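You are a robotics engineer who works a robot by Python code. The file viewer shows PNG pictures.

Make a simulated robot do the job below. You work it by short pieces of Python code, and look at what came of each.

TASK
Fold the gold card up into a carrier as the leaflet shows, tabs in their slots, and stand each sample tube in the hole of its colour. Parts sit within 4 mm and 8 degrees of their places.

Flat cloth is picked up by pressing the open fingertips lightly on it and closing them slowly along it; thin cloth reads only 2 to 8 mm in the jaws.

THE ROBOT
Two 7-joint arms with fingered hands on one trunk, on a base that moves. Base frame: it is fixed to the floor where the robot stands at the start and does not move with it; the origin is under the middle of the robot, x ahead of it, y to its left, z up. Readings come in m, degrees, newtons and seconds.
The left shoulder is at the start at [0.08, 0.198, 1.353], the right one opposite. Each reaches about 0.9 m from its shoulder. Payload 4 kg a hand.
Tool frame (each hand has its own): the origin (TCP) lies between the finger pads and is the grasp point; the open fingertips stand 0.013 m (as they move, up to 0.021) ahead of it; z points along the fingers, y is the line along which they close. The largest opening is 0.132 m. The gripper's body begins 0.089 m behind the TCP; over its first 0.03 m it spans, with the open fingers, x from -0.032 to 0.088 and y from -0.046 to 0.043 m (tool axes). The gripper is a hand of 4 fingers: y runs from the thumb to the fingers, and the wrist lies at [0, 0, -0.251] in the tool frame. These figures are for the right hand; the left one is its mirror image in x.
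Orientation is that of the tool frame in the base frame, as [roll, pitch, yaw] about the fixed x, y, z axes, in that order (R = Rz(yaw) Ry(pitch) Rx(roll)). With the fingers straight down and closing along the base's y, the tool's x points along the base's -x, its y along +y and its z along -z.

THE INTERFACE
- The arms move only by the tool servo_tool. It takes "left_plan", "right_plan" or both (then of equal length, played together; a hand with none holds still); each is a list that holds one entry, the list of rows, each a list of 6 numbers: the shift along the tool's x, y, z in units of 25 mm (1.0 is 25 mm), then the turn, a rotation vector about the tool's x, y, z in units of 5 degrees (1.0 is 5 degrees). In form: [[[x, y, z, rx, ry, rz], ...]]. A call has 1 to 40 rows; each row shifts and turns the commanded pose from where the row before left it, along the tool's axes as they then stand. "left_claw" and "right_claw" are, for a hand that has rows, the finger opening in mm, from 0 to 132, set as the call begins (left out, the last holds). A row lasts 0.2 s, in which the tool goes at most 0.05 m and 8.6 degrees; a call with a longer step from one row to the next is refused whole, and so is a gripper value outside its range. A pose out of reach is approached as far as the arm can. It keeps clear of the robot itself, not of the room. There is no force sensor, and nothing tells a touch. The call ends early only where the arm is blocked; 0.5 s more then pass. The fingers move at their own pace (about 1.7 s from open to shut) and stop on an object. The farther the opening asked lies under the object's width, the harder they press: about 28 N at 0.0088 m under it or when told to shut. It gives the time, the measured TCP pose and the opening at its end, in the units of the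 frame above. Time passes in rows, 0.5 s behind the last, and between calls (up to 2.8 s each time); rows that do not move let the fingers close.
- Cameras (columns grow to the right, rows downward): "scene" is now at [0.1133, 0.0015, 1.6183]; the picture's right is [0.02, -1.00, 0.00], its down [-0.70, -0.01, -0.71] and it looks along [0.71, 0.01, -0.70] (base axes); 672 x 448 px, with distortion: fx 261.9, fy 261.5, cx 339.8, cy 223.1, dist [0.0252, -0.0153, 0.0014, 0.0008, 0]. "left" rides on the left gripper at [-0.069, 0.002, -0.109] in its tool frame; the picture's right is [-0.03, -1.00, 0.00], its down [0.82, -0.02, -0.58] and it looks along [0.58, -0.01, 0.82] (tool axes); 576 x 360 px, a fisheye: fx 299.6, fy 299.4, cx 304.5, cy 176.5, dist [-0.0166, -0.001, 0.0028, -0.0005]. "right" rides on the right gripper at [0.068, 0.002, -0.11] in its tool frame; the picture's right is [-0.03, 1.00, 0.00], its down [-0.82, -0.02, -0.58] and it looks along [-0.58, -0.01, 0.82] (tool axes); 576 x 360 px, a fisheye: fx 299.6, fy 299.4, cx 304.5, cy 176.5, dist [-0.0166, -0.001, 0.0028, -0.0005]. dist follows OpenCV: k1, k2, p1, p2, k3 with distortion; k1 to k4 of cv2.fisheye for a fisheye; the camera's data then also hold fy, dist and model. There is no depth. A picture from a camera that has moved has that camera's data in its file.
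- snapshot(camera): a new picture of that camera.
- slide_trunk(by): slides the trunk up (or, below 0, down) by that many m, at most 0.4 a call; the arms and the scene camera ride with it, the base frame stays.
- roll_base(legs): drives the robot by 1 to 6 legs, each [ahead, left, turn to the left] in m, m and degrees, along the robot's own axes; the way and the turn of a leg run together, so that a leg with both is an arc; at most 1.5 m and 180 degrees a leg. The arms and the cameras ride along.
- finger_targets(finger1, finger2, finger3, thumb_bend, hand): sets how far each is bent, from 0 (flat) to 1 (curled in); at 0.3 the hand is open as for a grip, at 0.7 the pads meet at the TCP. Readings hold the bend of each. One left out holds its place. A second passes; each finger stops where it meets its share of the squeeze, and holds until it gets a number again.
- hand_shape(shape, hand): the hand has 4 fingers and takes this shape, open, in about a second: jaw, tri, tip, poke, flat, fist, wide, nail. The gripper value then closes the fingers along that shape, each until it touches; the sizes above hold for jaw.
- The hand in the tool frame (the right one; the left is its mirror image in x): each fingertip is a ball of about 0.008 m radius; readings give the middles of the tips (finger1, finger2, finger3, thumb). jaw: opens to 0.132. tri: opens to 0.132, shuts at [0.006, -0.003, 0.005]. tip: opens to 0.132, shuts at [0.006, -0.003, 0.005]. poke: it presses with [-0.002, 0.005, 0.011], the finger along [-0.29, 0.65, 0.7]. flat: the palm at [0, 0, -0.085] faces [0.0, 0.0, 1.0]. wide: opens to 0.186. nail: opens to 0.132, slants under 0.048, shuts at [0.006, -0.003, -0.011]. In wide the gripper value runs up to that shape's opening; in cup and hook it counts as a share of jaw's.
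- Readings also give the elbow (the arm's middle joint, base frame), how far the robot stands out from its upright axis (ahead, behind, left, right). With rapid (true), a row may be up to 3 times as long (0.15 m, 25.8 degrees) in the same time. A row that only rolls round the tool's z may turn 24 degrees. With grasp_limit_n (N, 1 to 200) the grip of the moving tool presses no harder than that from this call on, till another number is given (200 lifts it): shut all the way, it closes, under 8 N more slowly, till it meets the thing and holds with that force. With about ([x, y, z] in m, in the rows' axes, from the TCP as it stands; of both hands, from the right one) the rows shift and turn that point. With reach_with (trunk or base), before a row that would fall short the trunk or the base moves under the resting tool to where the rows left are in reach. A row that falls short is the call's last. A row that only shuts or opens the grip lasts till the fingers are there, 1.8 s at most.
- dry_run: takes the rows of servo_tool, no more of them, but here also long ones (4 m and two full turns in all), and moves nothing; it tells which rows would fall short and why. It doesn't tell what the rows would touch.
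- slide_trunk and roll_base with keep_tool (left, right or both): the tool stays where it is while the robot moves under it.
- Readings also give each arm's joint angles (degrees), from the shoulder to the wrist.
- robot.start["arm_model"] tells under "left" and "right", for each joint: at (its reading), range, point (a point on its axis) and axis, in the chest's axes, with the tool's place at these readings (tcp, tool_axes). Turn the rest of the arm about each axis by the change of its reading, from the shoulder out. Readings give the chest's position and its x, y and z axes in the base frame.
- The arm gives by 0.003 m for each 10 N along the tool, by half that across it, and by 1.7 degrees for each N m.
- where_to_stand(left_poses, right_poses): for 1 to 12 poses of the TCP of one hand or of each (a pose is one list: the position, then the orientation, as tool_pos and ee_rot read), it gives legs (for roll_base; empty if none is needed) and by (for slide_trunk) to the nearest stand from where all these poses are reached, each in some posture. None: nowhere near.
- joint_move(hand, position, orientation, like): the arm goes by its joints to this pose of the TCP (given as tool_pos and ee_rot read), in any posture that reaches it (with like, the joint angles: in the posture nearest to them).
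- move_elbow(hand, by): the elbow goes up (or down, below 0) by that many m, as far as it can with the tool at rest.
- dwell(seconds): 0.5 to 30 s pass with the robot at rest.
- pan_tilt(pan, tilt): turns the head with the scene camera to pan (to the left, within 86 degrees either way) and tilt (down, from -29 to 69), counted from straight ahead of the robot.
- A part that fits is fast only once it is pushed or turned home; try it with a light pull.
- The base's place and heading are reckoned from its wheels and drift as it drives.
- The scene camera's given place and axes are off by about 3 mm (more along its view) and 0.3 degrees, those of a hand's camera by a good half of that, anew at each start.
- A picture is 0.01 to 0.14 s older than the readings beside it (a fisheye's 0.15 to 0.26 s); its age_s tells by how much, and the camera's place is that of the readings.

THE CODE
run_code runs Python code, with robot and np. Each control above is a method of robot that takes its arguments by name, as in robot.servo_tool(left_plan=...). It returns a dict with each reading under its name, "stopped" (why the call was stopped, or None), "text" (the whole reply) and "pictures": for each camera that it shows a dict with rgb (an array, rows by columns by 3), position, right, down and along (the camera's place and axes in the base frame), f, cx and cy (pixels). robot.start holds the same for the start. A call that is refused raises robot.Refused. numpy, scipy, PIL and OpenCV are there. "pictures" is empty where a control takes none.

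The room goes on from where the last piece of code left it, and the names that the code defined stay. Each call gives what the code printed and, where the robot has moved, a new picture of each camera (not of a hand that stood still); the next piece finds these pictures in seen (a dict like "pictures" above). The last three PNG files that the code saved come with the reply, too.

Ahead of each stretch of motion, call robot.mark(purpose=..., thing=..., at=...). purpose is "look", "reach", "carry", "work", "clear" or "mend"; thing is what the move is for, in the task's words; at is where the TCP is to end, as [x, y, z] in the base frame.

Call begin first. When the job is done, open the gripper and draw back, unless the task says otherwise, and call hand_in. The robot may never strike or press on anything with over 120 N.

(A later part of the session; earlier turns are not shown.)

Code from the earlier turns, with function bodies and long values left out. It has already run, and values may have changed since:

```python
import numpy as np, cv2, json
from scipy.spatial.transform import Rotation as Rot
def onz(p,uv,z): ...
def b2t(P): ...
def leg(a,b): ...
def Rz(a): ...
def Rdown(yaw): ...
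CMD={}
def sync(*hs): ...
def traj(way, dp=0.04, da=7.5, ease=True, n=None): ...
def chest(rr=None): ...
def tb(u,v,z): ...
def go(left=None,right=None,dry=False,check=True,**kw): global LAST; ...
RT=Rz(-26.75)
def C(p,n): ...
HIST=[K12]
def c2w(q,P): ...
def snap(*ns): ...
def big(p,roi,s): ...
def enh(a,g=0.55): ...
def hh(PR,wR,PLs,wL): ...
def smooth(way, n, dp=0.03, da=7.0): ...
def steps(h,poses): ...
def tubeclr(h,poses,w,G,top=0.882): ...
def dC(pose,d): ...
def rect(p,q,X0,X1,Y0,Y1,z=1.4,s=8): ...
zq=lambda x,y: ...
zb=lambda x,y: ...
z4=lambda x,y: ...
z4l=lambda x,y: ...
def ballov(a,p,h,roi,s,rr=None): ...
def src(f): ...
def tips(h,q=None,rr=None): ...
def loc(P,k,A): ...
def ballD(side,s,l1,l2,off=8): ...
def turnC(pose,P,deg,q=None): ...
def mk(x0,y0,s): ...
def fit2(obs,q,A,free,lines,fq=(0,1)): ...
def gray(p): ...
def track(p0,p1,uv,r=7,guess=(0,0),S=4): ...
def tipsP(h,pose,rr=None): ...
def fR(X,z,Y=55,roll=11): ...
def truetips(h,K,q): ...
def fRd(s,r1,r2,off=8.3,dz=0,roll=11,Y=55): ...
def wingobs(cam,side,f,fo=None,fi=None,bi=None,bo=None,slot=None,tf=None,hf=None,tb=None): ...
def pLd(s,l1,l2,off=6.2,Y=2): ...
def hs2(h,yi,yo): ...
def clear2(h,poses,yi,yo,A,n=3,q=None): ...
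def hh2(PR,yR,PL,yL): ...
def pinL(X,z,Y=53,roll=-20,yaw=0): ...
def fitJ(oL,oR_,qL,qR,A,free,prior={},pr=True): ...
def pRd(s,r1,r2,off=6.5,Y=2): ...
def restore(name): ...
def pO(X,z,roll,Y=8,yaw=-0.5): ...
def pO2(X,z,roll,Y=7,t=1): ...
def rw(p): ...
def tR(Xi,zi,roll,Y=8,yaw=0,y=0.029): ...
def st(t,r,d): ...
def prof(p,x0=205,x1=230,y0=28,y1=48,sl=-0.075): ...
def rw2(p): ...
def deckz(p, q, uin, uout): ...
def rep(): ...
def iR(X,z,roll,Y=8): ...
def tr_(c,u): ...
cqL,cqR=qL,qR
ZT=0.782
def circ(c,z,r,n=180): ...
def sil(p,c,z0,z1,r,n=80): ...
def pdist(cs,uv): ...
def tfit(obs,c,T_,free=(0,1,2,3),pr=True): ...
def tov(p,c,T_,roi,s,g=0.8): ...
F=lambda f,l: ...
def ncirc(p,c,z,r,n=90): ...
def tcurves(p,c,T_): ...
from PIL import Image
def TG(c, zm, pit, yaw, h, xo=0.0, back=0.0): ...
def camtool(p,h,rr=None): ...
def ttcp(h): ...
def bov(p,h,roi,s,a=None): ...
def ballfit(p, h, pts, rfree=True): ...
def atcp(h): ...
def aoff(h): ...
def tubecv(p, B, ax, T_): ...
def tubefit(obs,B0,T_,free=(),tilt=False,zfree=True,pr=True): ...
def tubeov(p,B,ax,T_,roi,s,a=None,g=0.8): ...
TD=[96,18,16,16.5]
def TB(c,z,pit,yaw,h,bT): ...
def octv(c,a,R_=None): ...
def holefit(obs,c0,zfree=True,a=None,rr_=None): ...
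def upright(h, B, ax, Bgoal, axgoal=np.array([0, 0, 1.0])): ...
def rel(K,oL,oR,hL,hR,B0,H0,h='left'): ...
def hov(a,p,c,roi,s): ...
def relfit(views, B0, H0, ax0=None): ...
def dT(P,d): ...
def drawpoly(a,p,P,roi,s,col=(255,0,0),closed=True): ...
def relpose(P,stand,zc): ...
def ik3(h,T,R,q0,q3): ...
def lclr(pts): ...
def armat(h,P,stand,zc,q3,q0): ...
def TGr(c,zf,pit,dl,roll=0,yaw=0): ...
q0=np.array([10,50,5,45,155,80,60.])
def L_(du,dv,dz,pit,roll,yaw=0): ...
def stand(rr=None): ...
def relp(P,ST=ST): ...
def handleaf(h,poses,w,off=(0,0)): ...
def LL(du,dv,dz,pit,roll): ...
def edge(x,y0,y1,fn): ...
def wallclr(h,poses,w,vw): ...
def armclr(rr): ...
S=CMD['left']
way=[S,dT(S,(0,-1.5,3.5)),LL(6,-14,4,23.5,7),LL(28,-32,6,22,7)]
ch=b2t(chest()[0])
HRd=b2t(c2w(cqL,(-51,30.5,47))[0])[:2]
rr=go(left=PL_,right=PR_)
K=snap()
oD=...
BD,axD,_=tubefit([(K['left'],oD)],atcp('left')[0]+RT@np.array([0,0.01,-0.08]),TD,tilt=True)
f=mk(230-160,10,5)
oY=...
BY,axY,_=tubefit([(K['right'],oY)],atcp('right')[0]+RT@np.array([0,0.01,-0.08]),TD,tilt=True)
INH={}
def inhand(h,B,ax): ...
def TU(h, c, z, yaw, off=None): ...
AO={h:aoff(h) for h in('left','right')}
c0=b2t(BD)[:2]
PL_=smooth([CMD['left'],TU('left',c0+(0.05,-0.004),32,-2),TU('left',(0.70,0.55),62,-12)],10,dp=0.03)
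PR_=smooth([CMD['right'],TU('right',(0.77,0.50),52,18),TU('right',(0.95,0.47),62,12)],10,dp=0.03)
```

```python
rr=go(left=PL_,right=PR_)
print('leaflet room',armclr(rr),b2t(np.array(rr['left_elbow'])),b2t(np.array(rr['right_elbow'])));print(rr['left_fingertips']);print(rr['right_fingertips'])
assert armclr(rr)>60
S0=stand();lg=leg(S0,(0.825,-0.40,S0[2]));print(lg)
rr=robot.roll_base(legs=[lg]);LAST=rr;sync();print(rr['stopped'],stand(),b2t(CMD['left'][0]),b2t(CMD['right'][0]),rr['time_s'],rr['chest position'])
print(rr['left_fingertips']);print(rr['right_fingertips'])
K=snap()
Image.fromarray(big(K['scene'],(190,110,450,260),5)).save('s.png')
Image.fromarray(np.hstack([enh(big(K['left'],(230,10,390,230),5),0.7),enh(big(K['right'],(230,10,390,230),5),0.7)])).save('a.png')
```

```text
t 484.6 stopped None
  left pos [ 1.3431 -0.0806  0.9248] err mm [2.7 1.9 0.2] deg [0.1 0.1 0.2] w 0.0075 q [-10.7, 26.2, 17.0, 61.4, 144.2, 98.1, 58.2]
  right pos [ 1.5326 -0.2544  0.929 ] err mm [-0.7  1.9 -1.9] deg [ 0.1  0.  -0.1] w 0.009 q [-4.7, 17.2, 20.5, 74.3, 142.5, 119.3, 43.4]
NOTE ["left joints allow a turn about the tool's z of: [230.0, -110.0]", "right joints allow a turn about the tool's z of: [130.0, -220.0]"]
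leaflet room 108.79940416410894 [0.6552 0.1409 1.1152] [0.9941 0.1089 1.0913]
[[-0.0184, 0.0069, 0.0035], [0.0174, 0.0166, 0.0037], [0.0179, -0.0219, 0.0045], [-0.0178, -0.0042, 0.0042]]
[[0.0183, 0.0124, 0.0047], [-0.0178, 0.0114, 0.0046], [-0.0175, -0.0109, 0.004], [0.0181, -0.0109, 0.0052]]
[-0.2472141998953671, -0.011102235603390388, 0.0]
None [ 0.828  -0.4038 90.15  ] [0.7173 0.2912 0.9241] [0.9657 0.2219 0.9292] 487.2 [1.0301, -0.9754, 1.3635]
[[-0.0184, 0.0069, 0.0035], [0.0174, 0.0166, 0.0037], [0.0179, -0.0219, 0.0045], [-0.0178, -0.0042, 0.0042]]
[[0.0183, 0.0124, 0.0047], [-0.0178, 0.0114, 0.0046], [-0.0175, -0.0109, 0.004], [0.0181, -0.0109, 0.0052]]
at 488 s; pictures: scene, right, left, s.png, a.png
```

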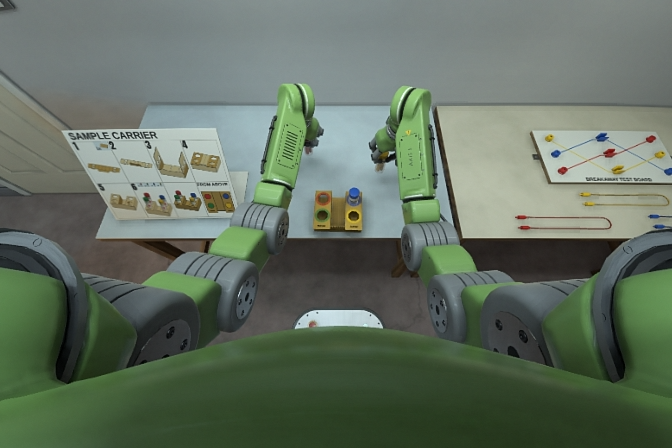

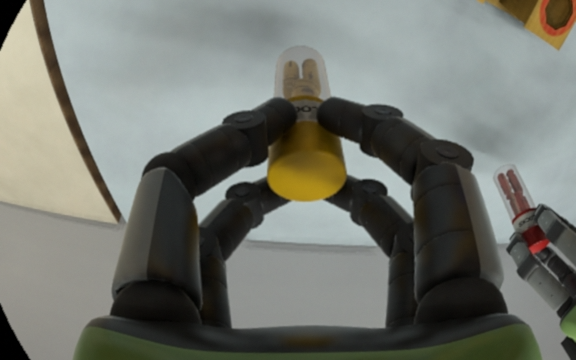

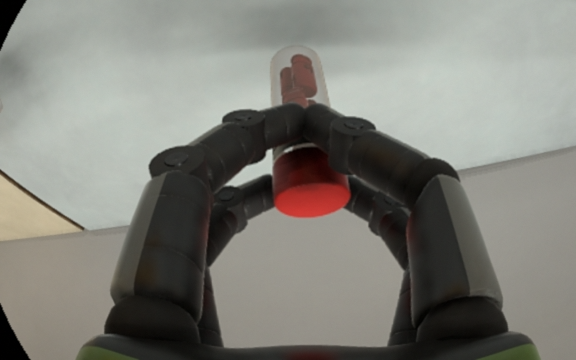

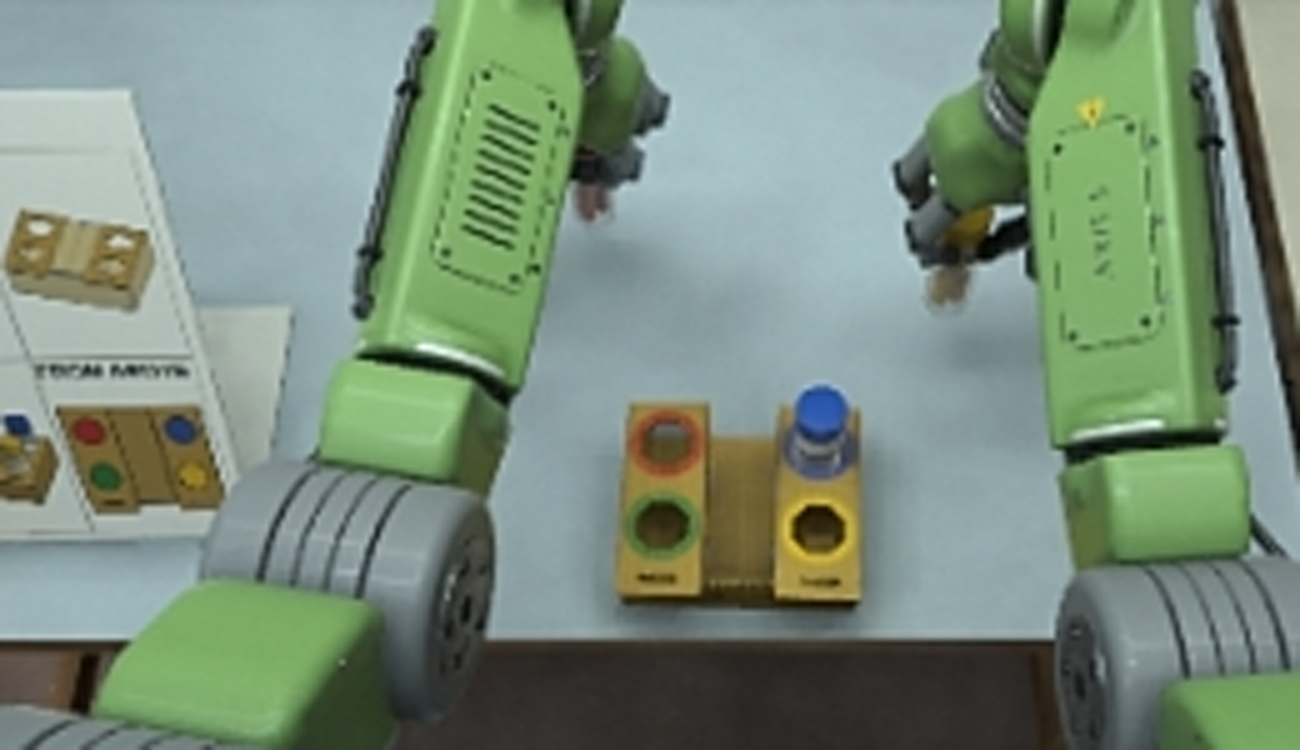

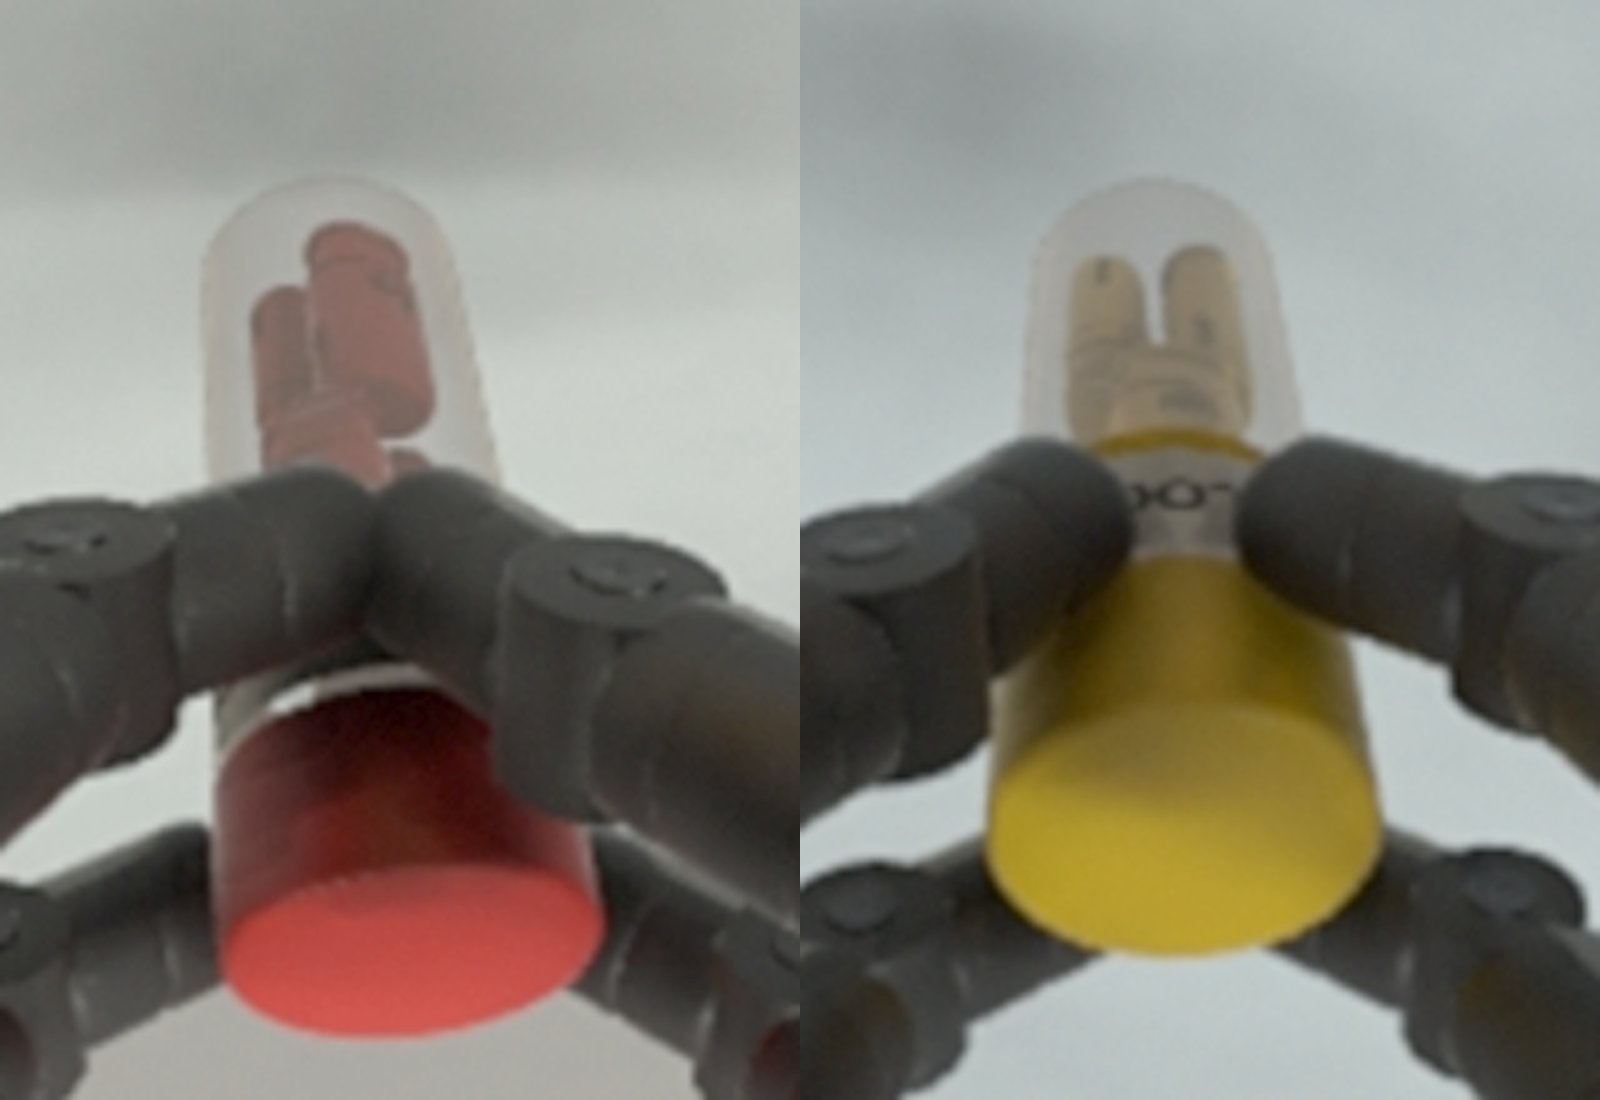

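```python
f=mk(190,110,5);p=K['scene']
Hs={k:b2t(onz(p,np.array(f(*uv)),z))[0][:2] for k,uv,z in(('red',(668,441),0.8295),('green',(663,525),0.8295),('yellow',(818,530),0.8295),('blue',(821,410),0.880))}
print({k:v.round(4) for k,v in Hs.items()})
AO={h:aoff(h) for h in('left','right')};print({h:(RT.T@v*1000).round(1) for h,v in AO.items()})
Hr=Hs['red']+(-0.002,0.002)
PL_=smooth([CMD['left'],TU('left',Hr+(-0.012,0.035),63,-15),TU('left',Hr,54,-16)],9,dp=0.03)
PR_=smooth([CMD['right'],TU('right',(0.975,0.15),62,10),TU('right',(0.965,0.085),62,10)],9,dp=0.03)
steps('left',PL_);steps('right',PR_);hh(PR_,30,PL_,40)
tubeclr('right',PR_,30,Hs['blue']);tubeclr('left',PL_+[TU('left',Hr,1,-16)],56,Hs['blue'])
Hy=Hs['yellow']
go(left=PL_+traj([PL_[-1],TU('left',Hr,1,-16)],dp=0.02),right=PR_,dry=True)
hh([PR_[-1]],30,[TU('left',Hr,1,-16)],56)
```

```text
{'red': array([0.7756, 0.1186]), 'green': array([0.774 , 0.0566]), 'yellow': array([0.8744, 0.0533]), 'blue': array([0.8748, 0.1133])}
{'left': array([-2.6,  1.5,  0.5]), 'right': array([-0.3, -0.5,  0.8])}
left mm [12, 25, 24, 24, 24, 24, 24, 24, 12] deg [0.2, 0.5, 0.5, 0.5, 0.5, 0.5, 0.5, 0.6, 0.3]
right mm [9, 18, 18, 17, 17, 17, 18, 18, 9] deg [0.2, 0.3, 0.3, 0.3, 0.3, 0.0, 0.0, 0.0, 0.0]
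0:wrist/wrist 141 | 1:wrist/wrist 137 | 2:f2.8/f2.8 132 | 3:f2.8/f2.8 125 | 4:f2.8/f2.8 116 | 5:f2.8/f2.8 107 | 6:f2.8/f2.8 96 | 7:f2.8/f2.8 85 | 8:f2.8/f2.8 79
['f1.3 89', 'f1.2 82', 'f1.2 75', 'f1.1 70', 'f1.0 67', 'f1.0 66', 'f2.0 65', 'f2.0 62', 'f2.0 62']
['f1.8 154', 'f1.7 136', 'f1.5 117', 'f1.4 100', 'f1.4 85', 'f1.2 72', 'f1.0 62', 'f2.0 54', 'f2.0 47', 'f2.5 27']
every row is in reach
left fingertips at the last pose, as now bent (base frame): [[1.207, -0.514, 0.853], [1.238, -0.497, 0.866], [1.209, -0.471, 0.87], [1.199, -0.507, 0.854]]
right fingertips at the last pose, as now bent (base frame): [[1.355, -0.619, 0.921], [1.366, -0.586, 0.93], [1.387, -0.593, 0.931], [1.376, -0.627, 0.92]]
0:f2.8/palm 85
at 490 s; pictures: scene
```

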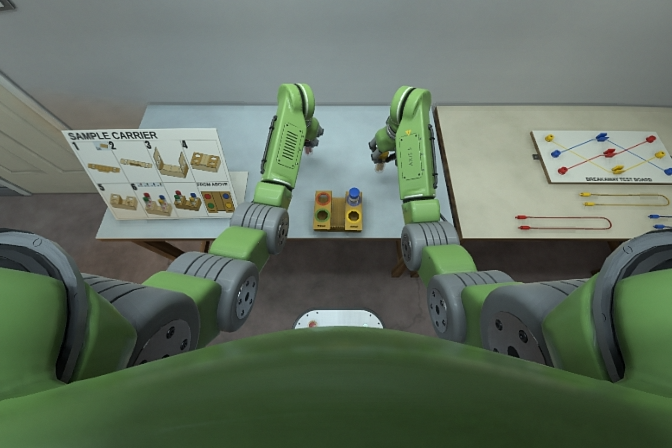

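```python
robot.mark(purpose='carry',thing='red sample tube to the red hole',at=[float(x) for x in TU('left',Hr,1.5,-16)[0]])
rr=go(left=PL_,right=PR_)
K=snap()
Image.fromarray(enh(big(K['left'],(200,0,420,220),5),0.8)).save('a.png')
Image.fromarray(enh(big(K['right'],(376,0,576,180),6),0.8)).save('b.png')
```

```text
t 492.9 stopped None
  left pos [ 1.2139 -0.4997  0.9183] err mm [ 1.3 -0.4  0. ] deg [0.2 0.1 0.1] w 0.0075 q [-24.2, -8.6, 29.4, 94.3, 132.7, 114.3, 58.0]
  right pos [ 1.371  -0.6063  0.9316] err mm [0.1 1.4 1.4] deg [0.1 0.2 0.1] w 0.0093 q [-6.8, -10.9, 30.5, 100.5, 133.8, 132.1, 39.3]
NOTE ["left joints allow a turn about the tool's z of: [240.0, -110.0]", "right joints allow a turn about the tool's z of: [130.0, -220.0]"]
at 493 s; pictures: scene, right, left, a.png, b.png
```

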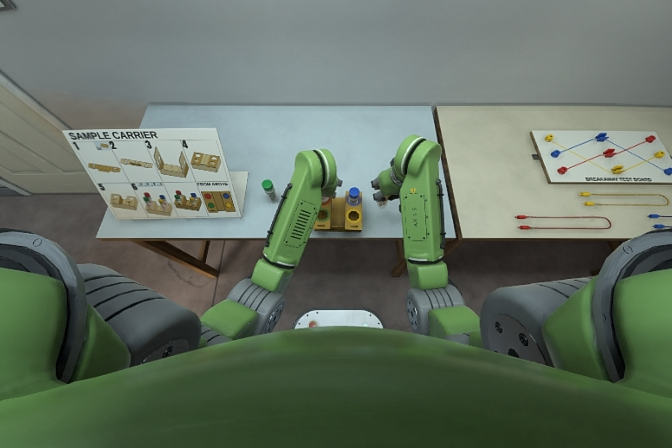

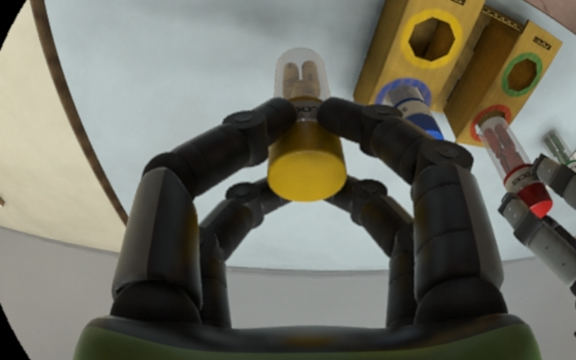

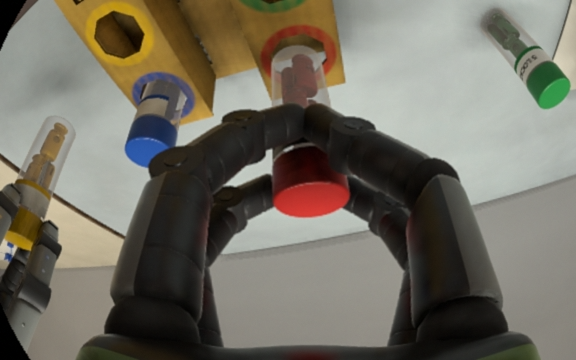

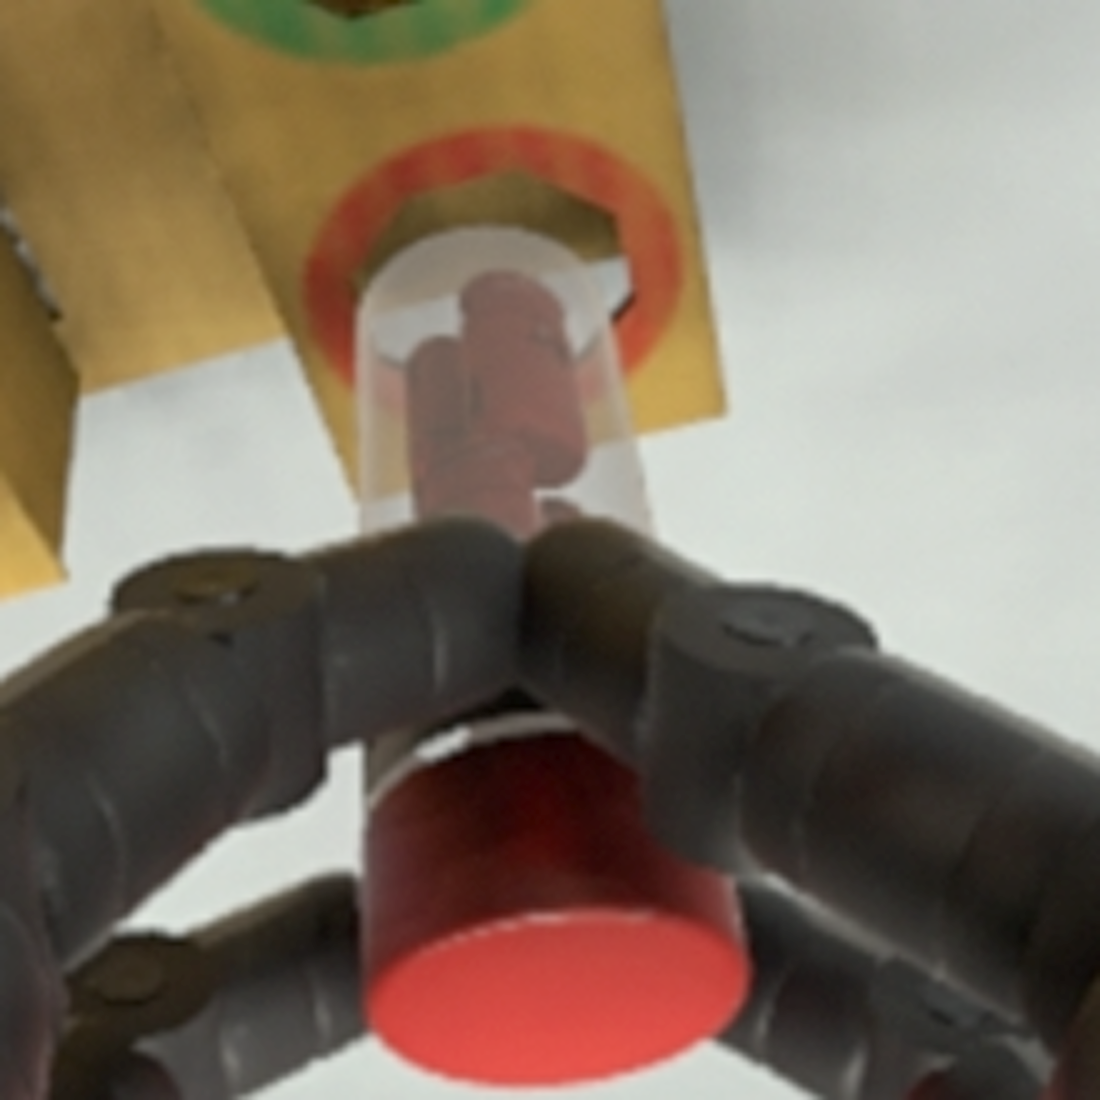

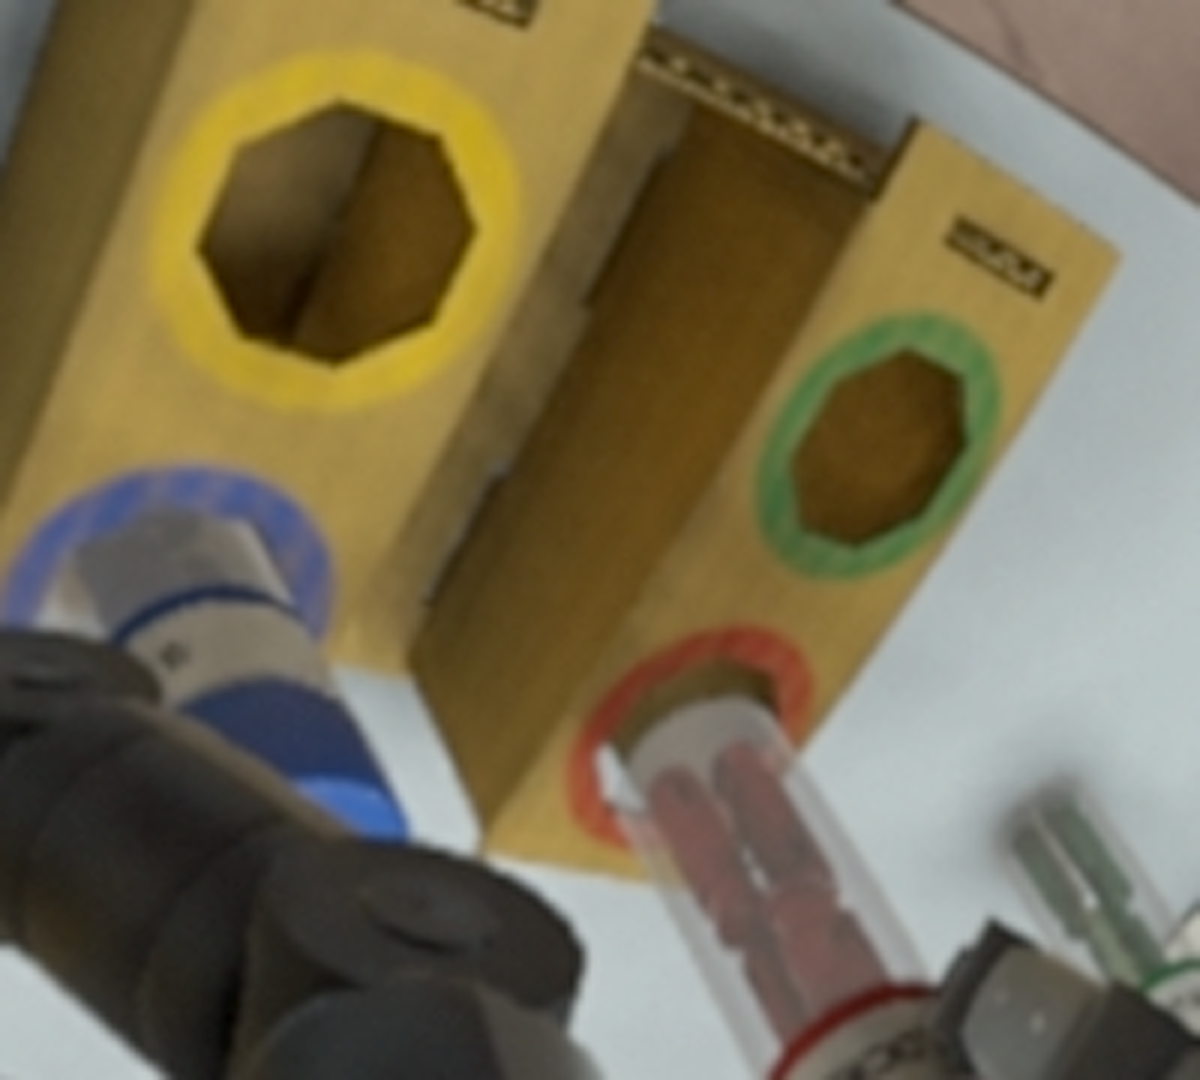

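```python
f=mk(200,0,5)
tL=dict(bot=F(f,[(372,280),(420,240),(482,224),(545,237),(585,268)]),body=F(f,[(354,340),(356,430),(360,520),(610,330),(632,420),(652,515)]),
 capb=F(f,[(395,795),(450,762),(520,738),(570,736)]),cap=F(f,[(364,870),(366,960),(742,900)]),
 top=F(f,[(368,1010),(410,1062),(520,1088),(630,1072),(715,1028),(752,965),(570,915),(470,925),(670,918)]))
hL=dict(ring=F(f,[(304,290),(325,225),(390,160),(500,125),(600,143),(660,190),(683,255),(668,320),(630,368),(322,355)]),v=F(f,[(400,205),(512,170),(615,215),(635,295),(352,282)]))
f=mk(376,0,6)
tR=dict(bot=F(f,[(628,765),(655,725),(700,700),(745,697),(775,715)]),body=F(f,[(635,850),(700,950),(765,1055),(810,775),(870,875),(925,970)]))
hR=dict(ring=F(f,[(567,780),(590,715),(650,660),(730,627),(790,645),(815,695),(808,735),(580,825),(620,848)]),v=F(f,[(718,660),(773,678),(645,692),(598,752)]))
Ta,Ra=atcp('left');B0=Ta+Ra@INH['left'][0]
B2,ax2,H2,ps=relfit([(K['left'],tL,hL),(K['right'],tR,hR)],B0,tb(*Hr,0.8295))
relfit([(K['left'],tL,hL)],B2,H2)
a=tubeov(ps[0],B2,ax2,TD,(240,5,360,125),7);b=tubeov(ps[1],B2,ax2,TD,(440,70,560,190),7)
Image.fromarray(np.hstack([hov(a,ps[0],H2,(240,5,360,125),7),hov(b,ps[1],H2,(440,70,560,190),7)])).save('a.png')
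f=mk(376,0,6)
hYR=dict(v=F(f,[(340,98),(437,135),(477,232),(432,322),(335,368),(242,335),(197,245),(238,148)]),ring=F(f,[(345,50),(460,85),(520,200),(480,330),(330,410),(200,365),(150,240),(200,120)]))
HY,_,_=holefit([(K['right'],hYR)],tb(*Hy,0.8295),zfree=False)
hGR=dict(v=F(f,[(908,347),(962,372),(968,440),(922,512),(853,548),(800,532),(790,460),(835,382)]))
HG,_,_=holefit([(K['right'],hGR)],tb(*Hs['green'],0.8295),zfree=False)
```

```text
tube bottom - hole [2.7 0.3 7.4] axis [0.012 0.002 1.   ] hole [0.7708 0.12   0.8302] cam shift [3.5 1.1 5.1] rms 0.79
tube bottom - hole [2.6 0.1 8. ] axis [0.013 0.001 1.   ] hole [0.7709 0.1202 0.8297] cam shift [] rms 0.84
hole [0.8729 0.0526 0.8295] flats 34.5 ring 25.0 rms 0.35
hole [0.7711 0.0552 0.8295] flats 33.9 ring 23.0 rms 0.54
at 495 s; pictures: a.png
```

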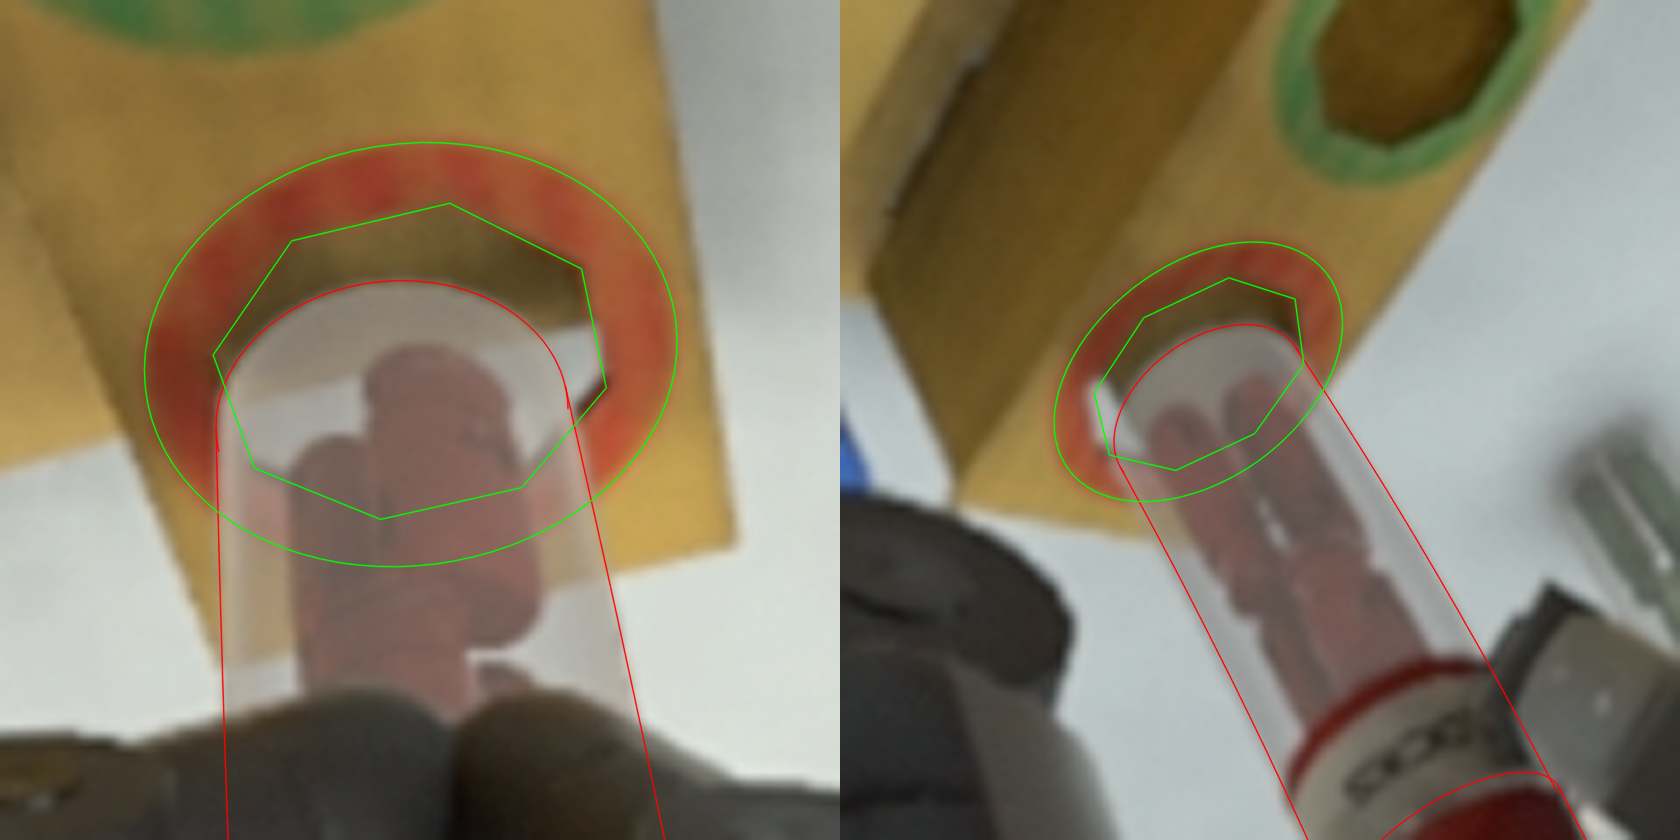

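```python
g=upright('left',B2,ax2,H2+np.array([0,0,0.0055]))
P=[dT(g,(0,0,z)) for z in(0,-2.5,-5.5,-8.5,-11.5)]
steps('left',P)
rr=go(left=P)
print(rr['left_fingertips'])
K=snap('left','right')
a=enh(big(K['left'],(220,0,380,220),5),0.8);b=enh(big(K['right'],(426,30,576,250),5),0.8)
Image.fromarray(np.hstack([a,b])).save('a.png')
```

```text
left mm [4, 2, 3, 3, 3] deg [0.7, 0.0, 0.0, 0.0, 0.0]
t 499.2 stopped None
  left pos [ 1.2097 -0.499   0.9039] err mm [ 0.6 -1.  -0.9] deg [-0.1  0.1  0.1] w 0.0079 q [-23.2, -8.9, 27.6, 94.2, 135.6, 111.0, 59.5]
  right pos [ 1.3712 -0.6062  0.9314] err mm [0.3 1.5 1.2] deg [0.1 0.2 0.1] w 0.0093 q [-6.8, -10.9, 30.6, 100.4, 133.8, 132.2, 39.2]
NOTE ["left joints allow a turn about the tool's z of: [240.0, -110.0]"]
[[-0.0184, 0.0069, 0.0035], [0.0174, 0.0166, 0.0037], [0.0179, -0.0219, 0.0045], [-0.0178, -0.0042, 0.0042]]
at 499 s; pictures: scene, left, a.png
```

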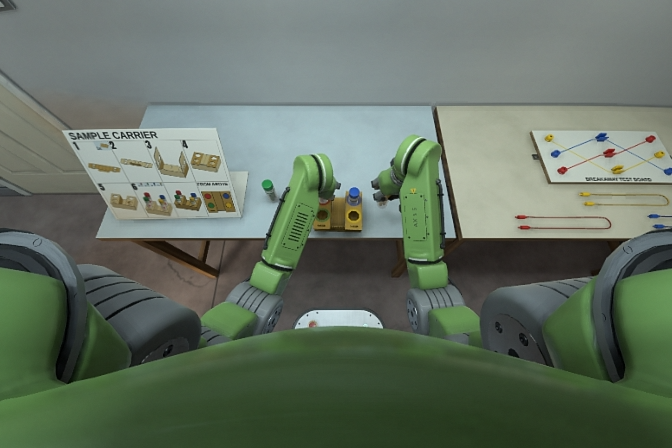

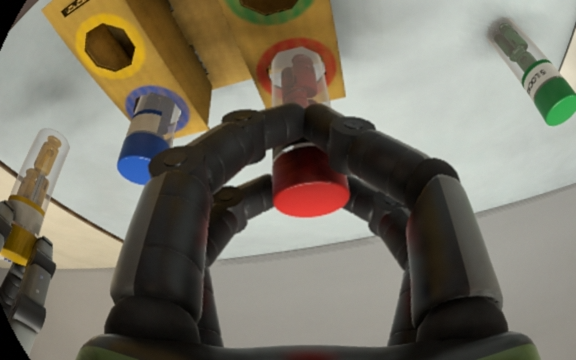

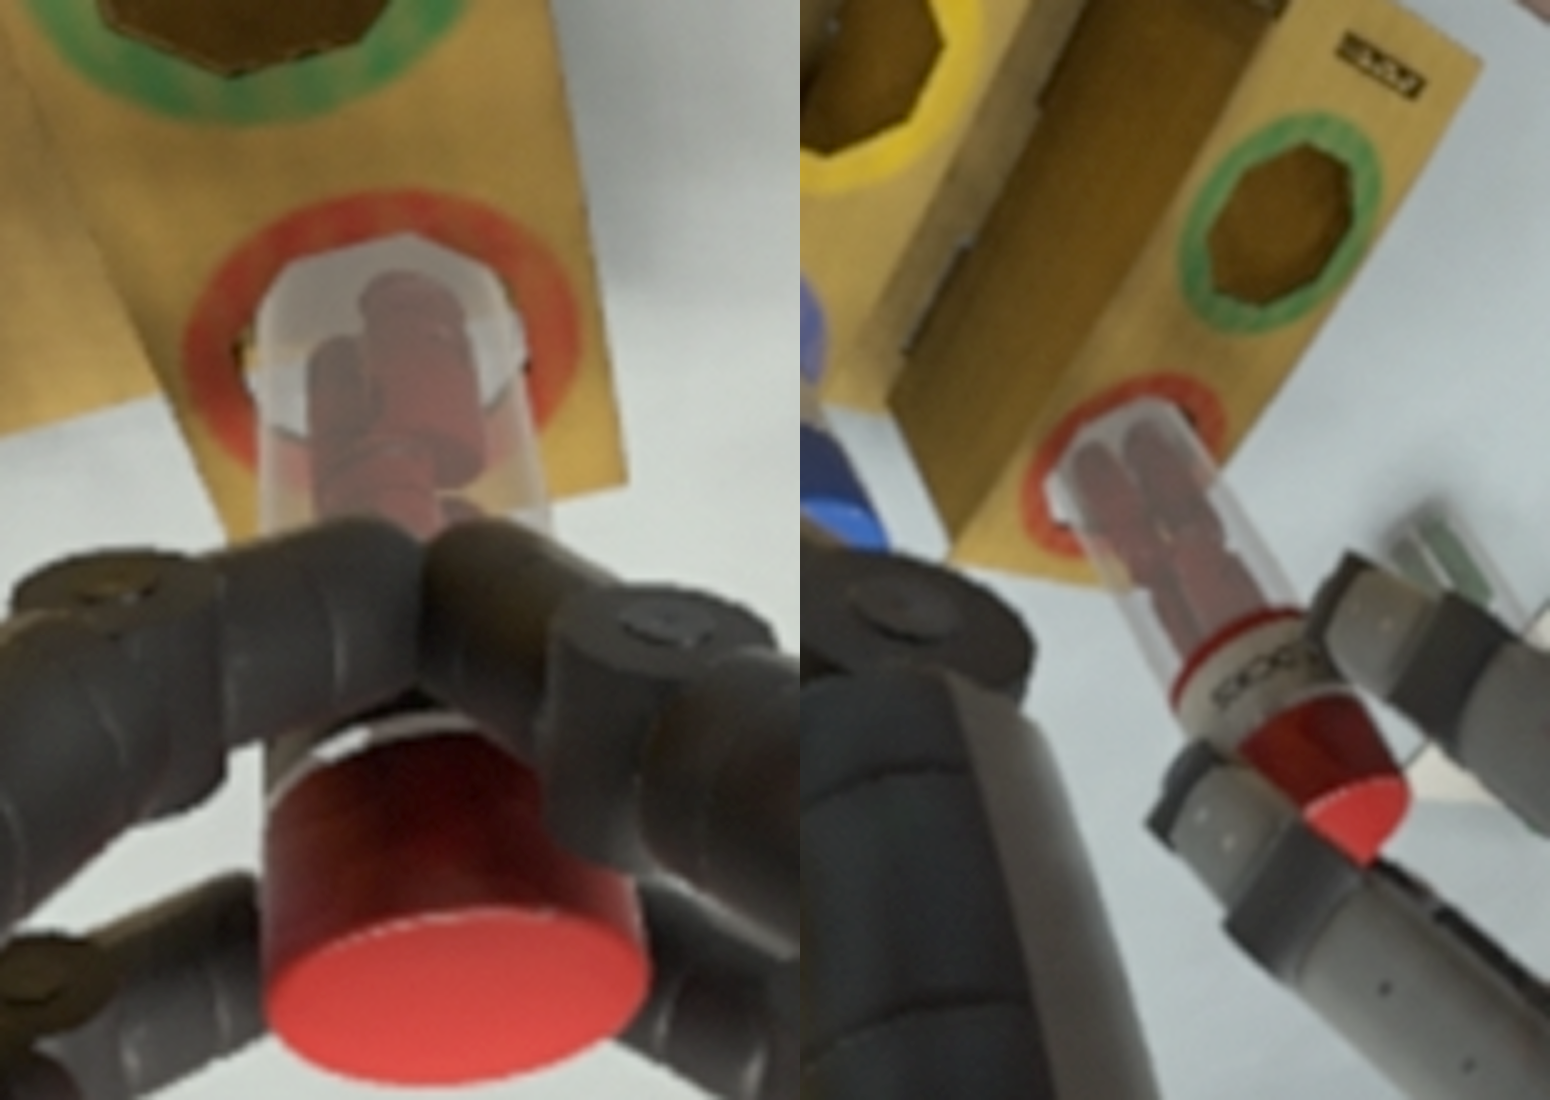

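```python
S=CMD['left']
P=[dT(S,(0,0,z)) for z in(-6,-15,-24,-32,-37,-39.5)]
rr=go(left=P)
print(rr['left_fingertips'])
K=snap('left','right')
a=enh(big(K['left'],(220,0,380,220),5),0.8);b=enh(big(K['right'],(426,30,576,250),5),0.8)
Image.fromarray(np.hstack([a,b])).save('a.png')
Ta,Ra=atcp('left');print('foot',b2t(Ta+Ra@INH['left'][0]))
```

```text
t 500.9 stopped None
  left pos [ 1.2105 -0.4968  0.8663] err mm [1.4 1.2 1. ] deg [-0.   0.1  0.1] w 0.0079 q [-23.1, -8.1, 23.0, 91.8, 139.8, 102.1, 64.6]
  right pos [ 1.3711 -0.6064  0.9315] err mm [0.2 1.3 1.3] deg [0.1 0.2 0.1] w 0.0093 q [-6.8, -10.9, 30.5, 100.4, 133.8, 132.2, 39.2]
NOTE ["left joints allow a turn about the tool's z of: [240.0, -110.0]"]
[[-0.0184, 0.0069, 0.0035], [0.0174, 0.0166, 0.0037], [0.0179, -0.0219, 0.0045], [-0.0178, -0.0042, 0.0042]]
foot [0.7706 0.1194 0.7859]
at 501 s; pictures: scene, left, a.png
```

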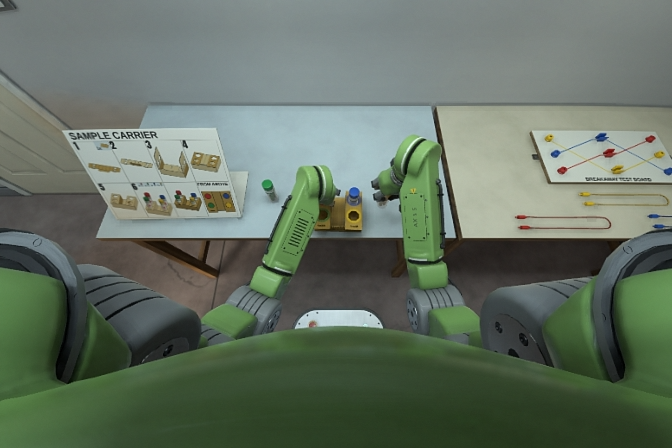

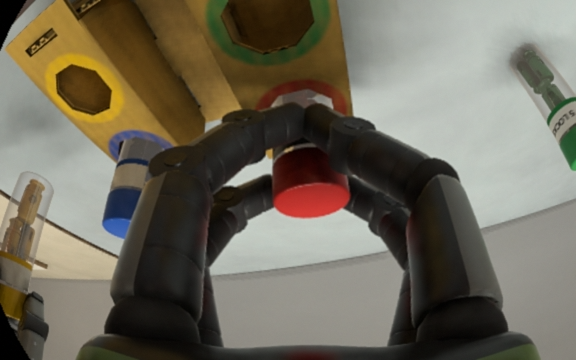

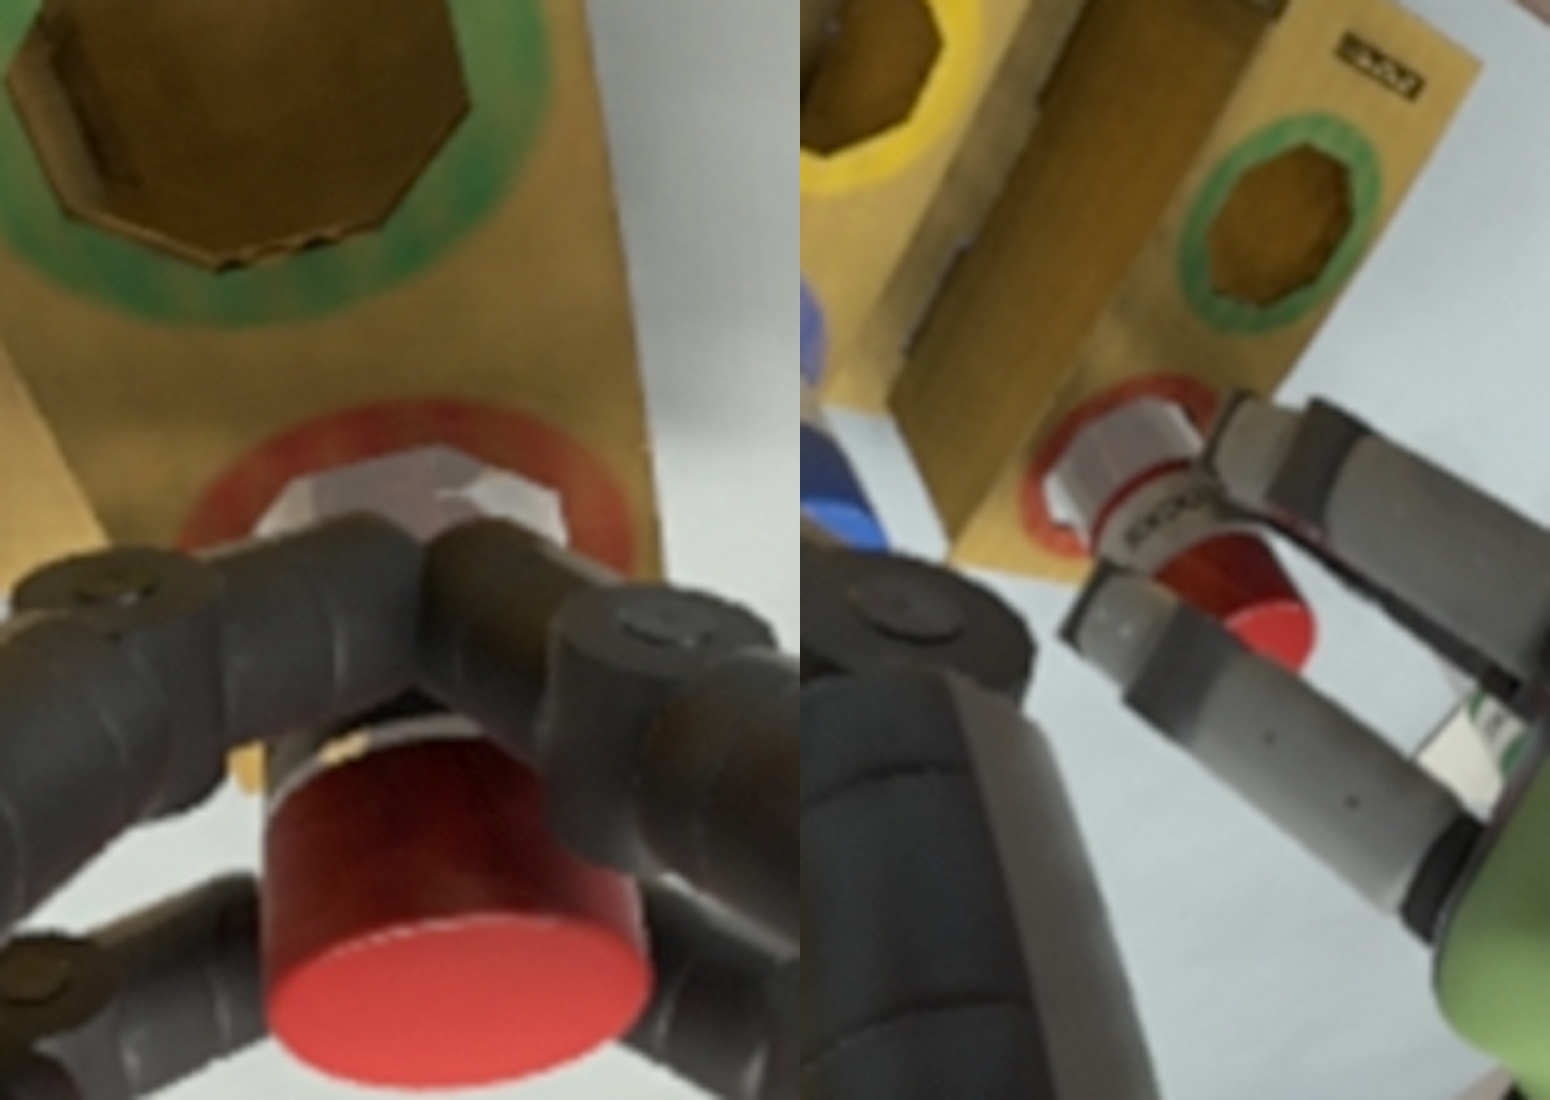

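```python
pL=HIST[-3]['left']
Image.fromarray(enh(big(pL,(470,0,576,120),8),0.8)).save('a.png')
G1=b2t(onz(seen['scene'] if 'name' in seen['scene'] else C(seen['scene'],'scene'),np.array([267.3,184.0]),ZT+0.096))[0];print(G1)
print(b2t(onz(pL,np.array([553.5,94.]),ZT+0.096)))
Image.fromarray(big(C(seen['scene'],'scene'),(250,170,290,210),16)).save('b.png')
```

```text
[0.599  0.1402 0.878 ]
[[0.5893 0.148  0.878 ]]
at 501 s; pictures: a.png, b.png
```

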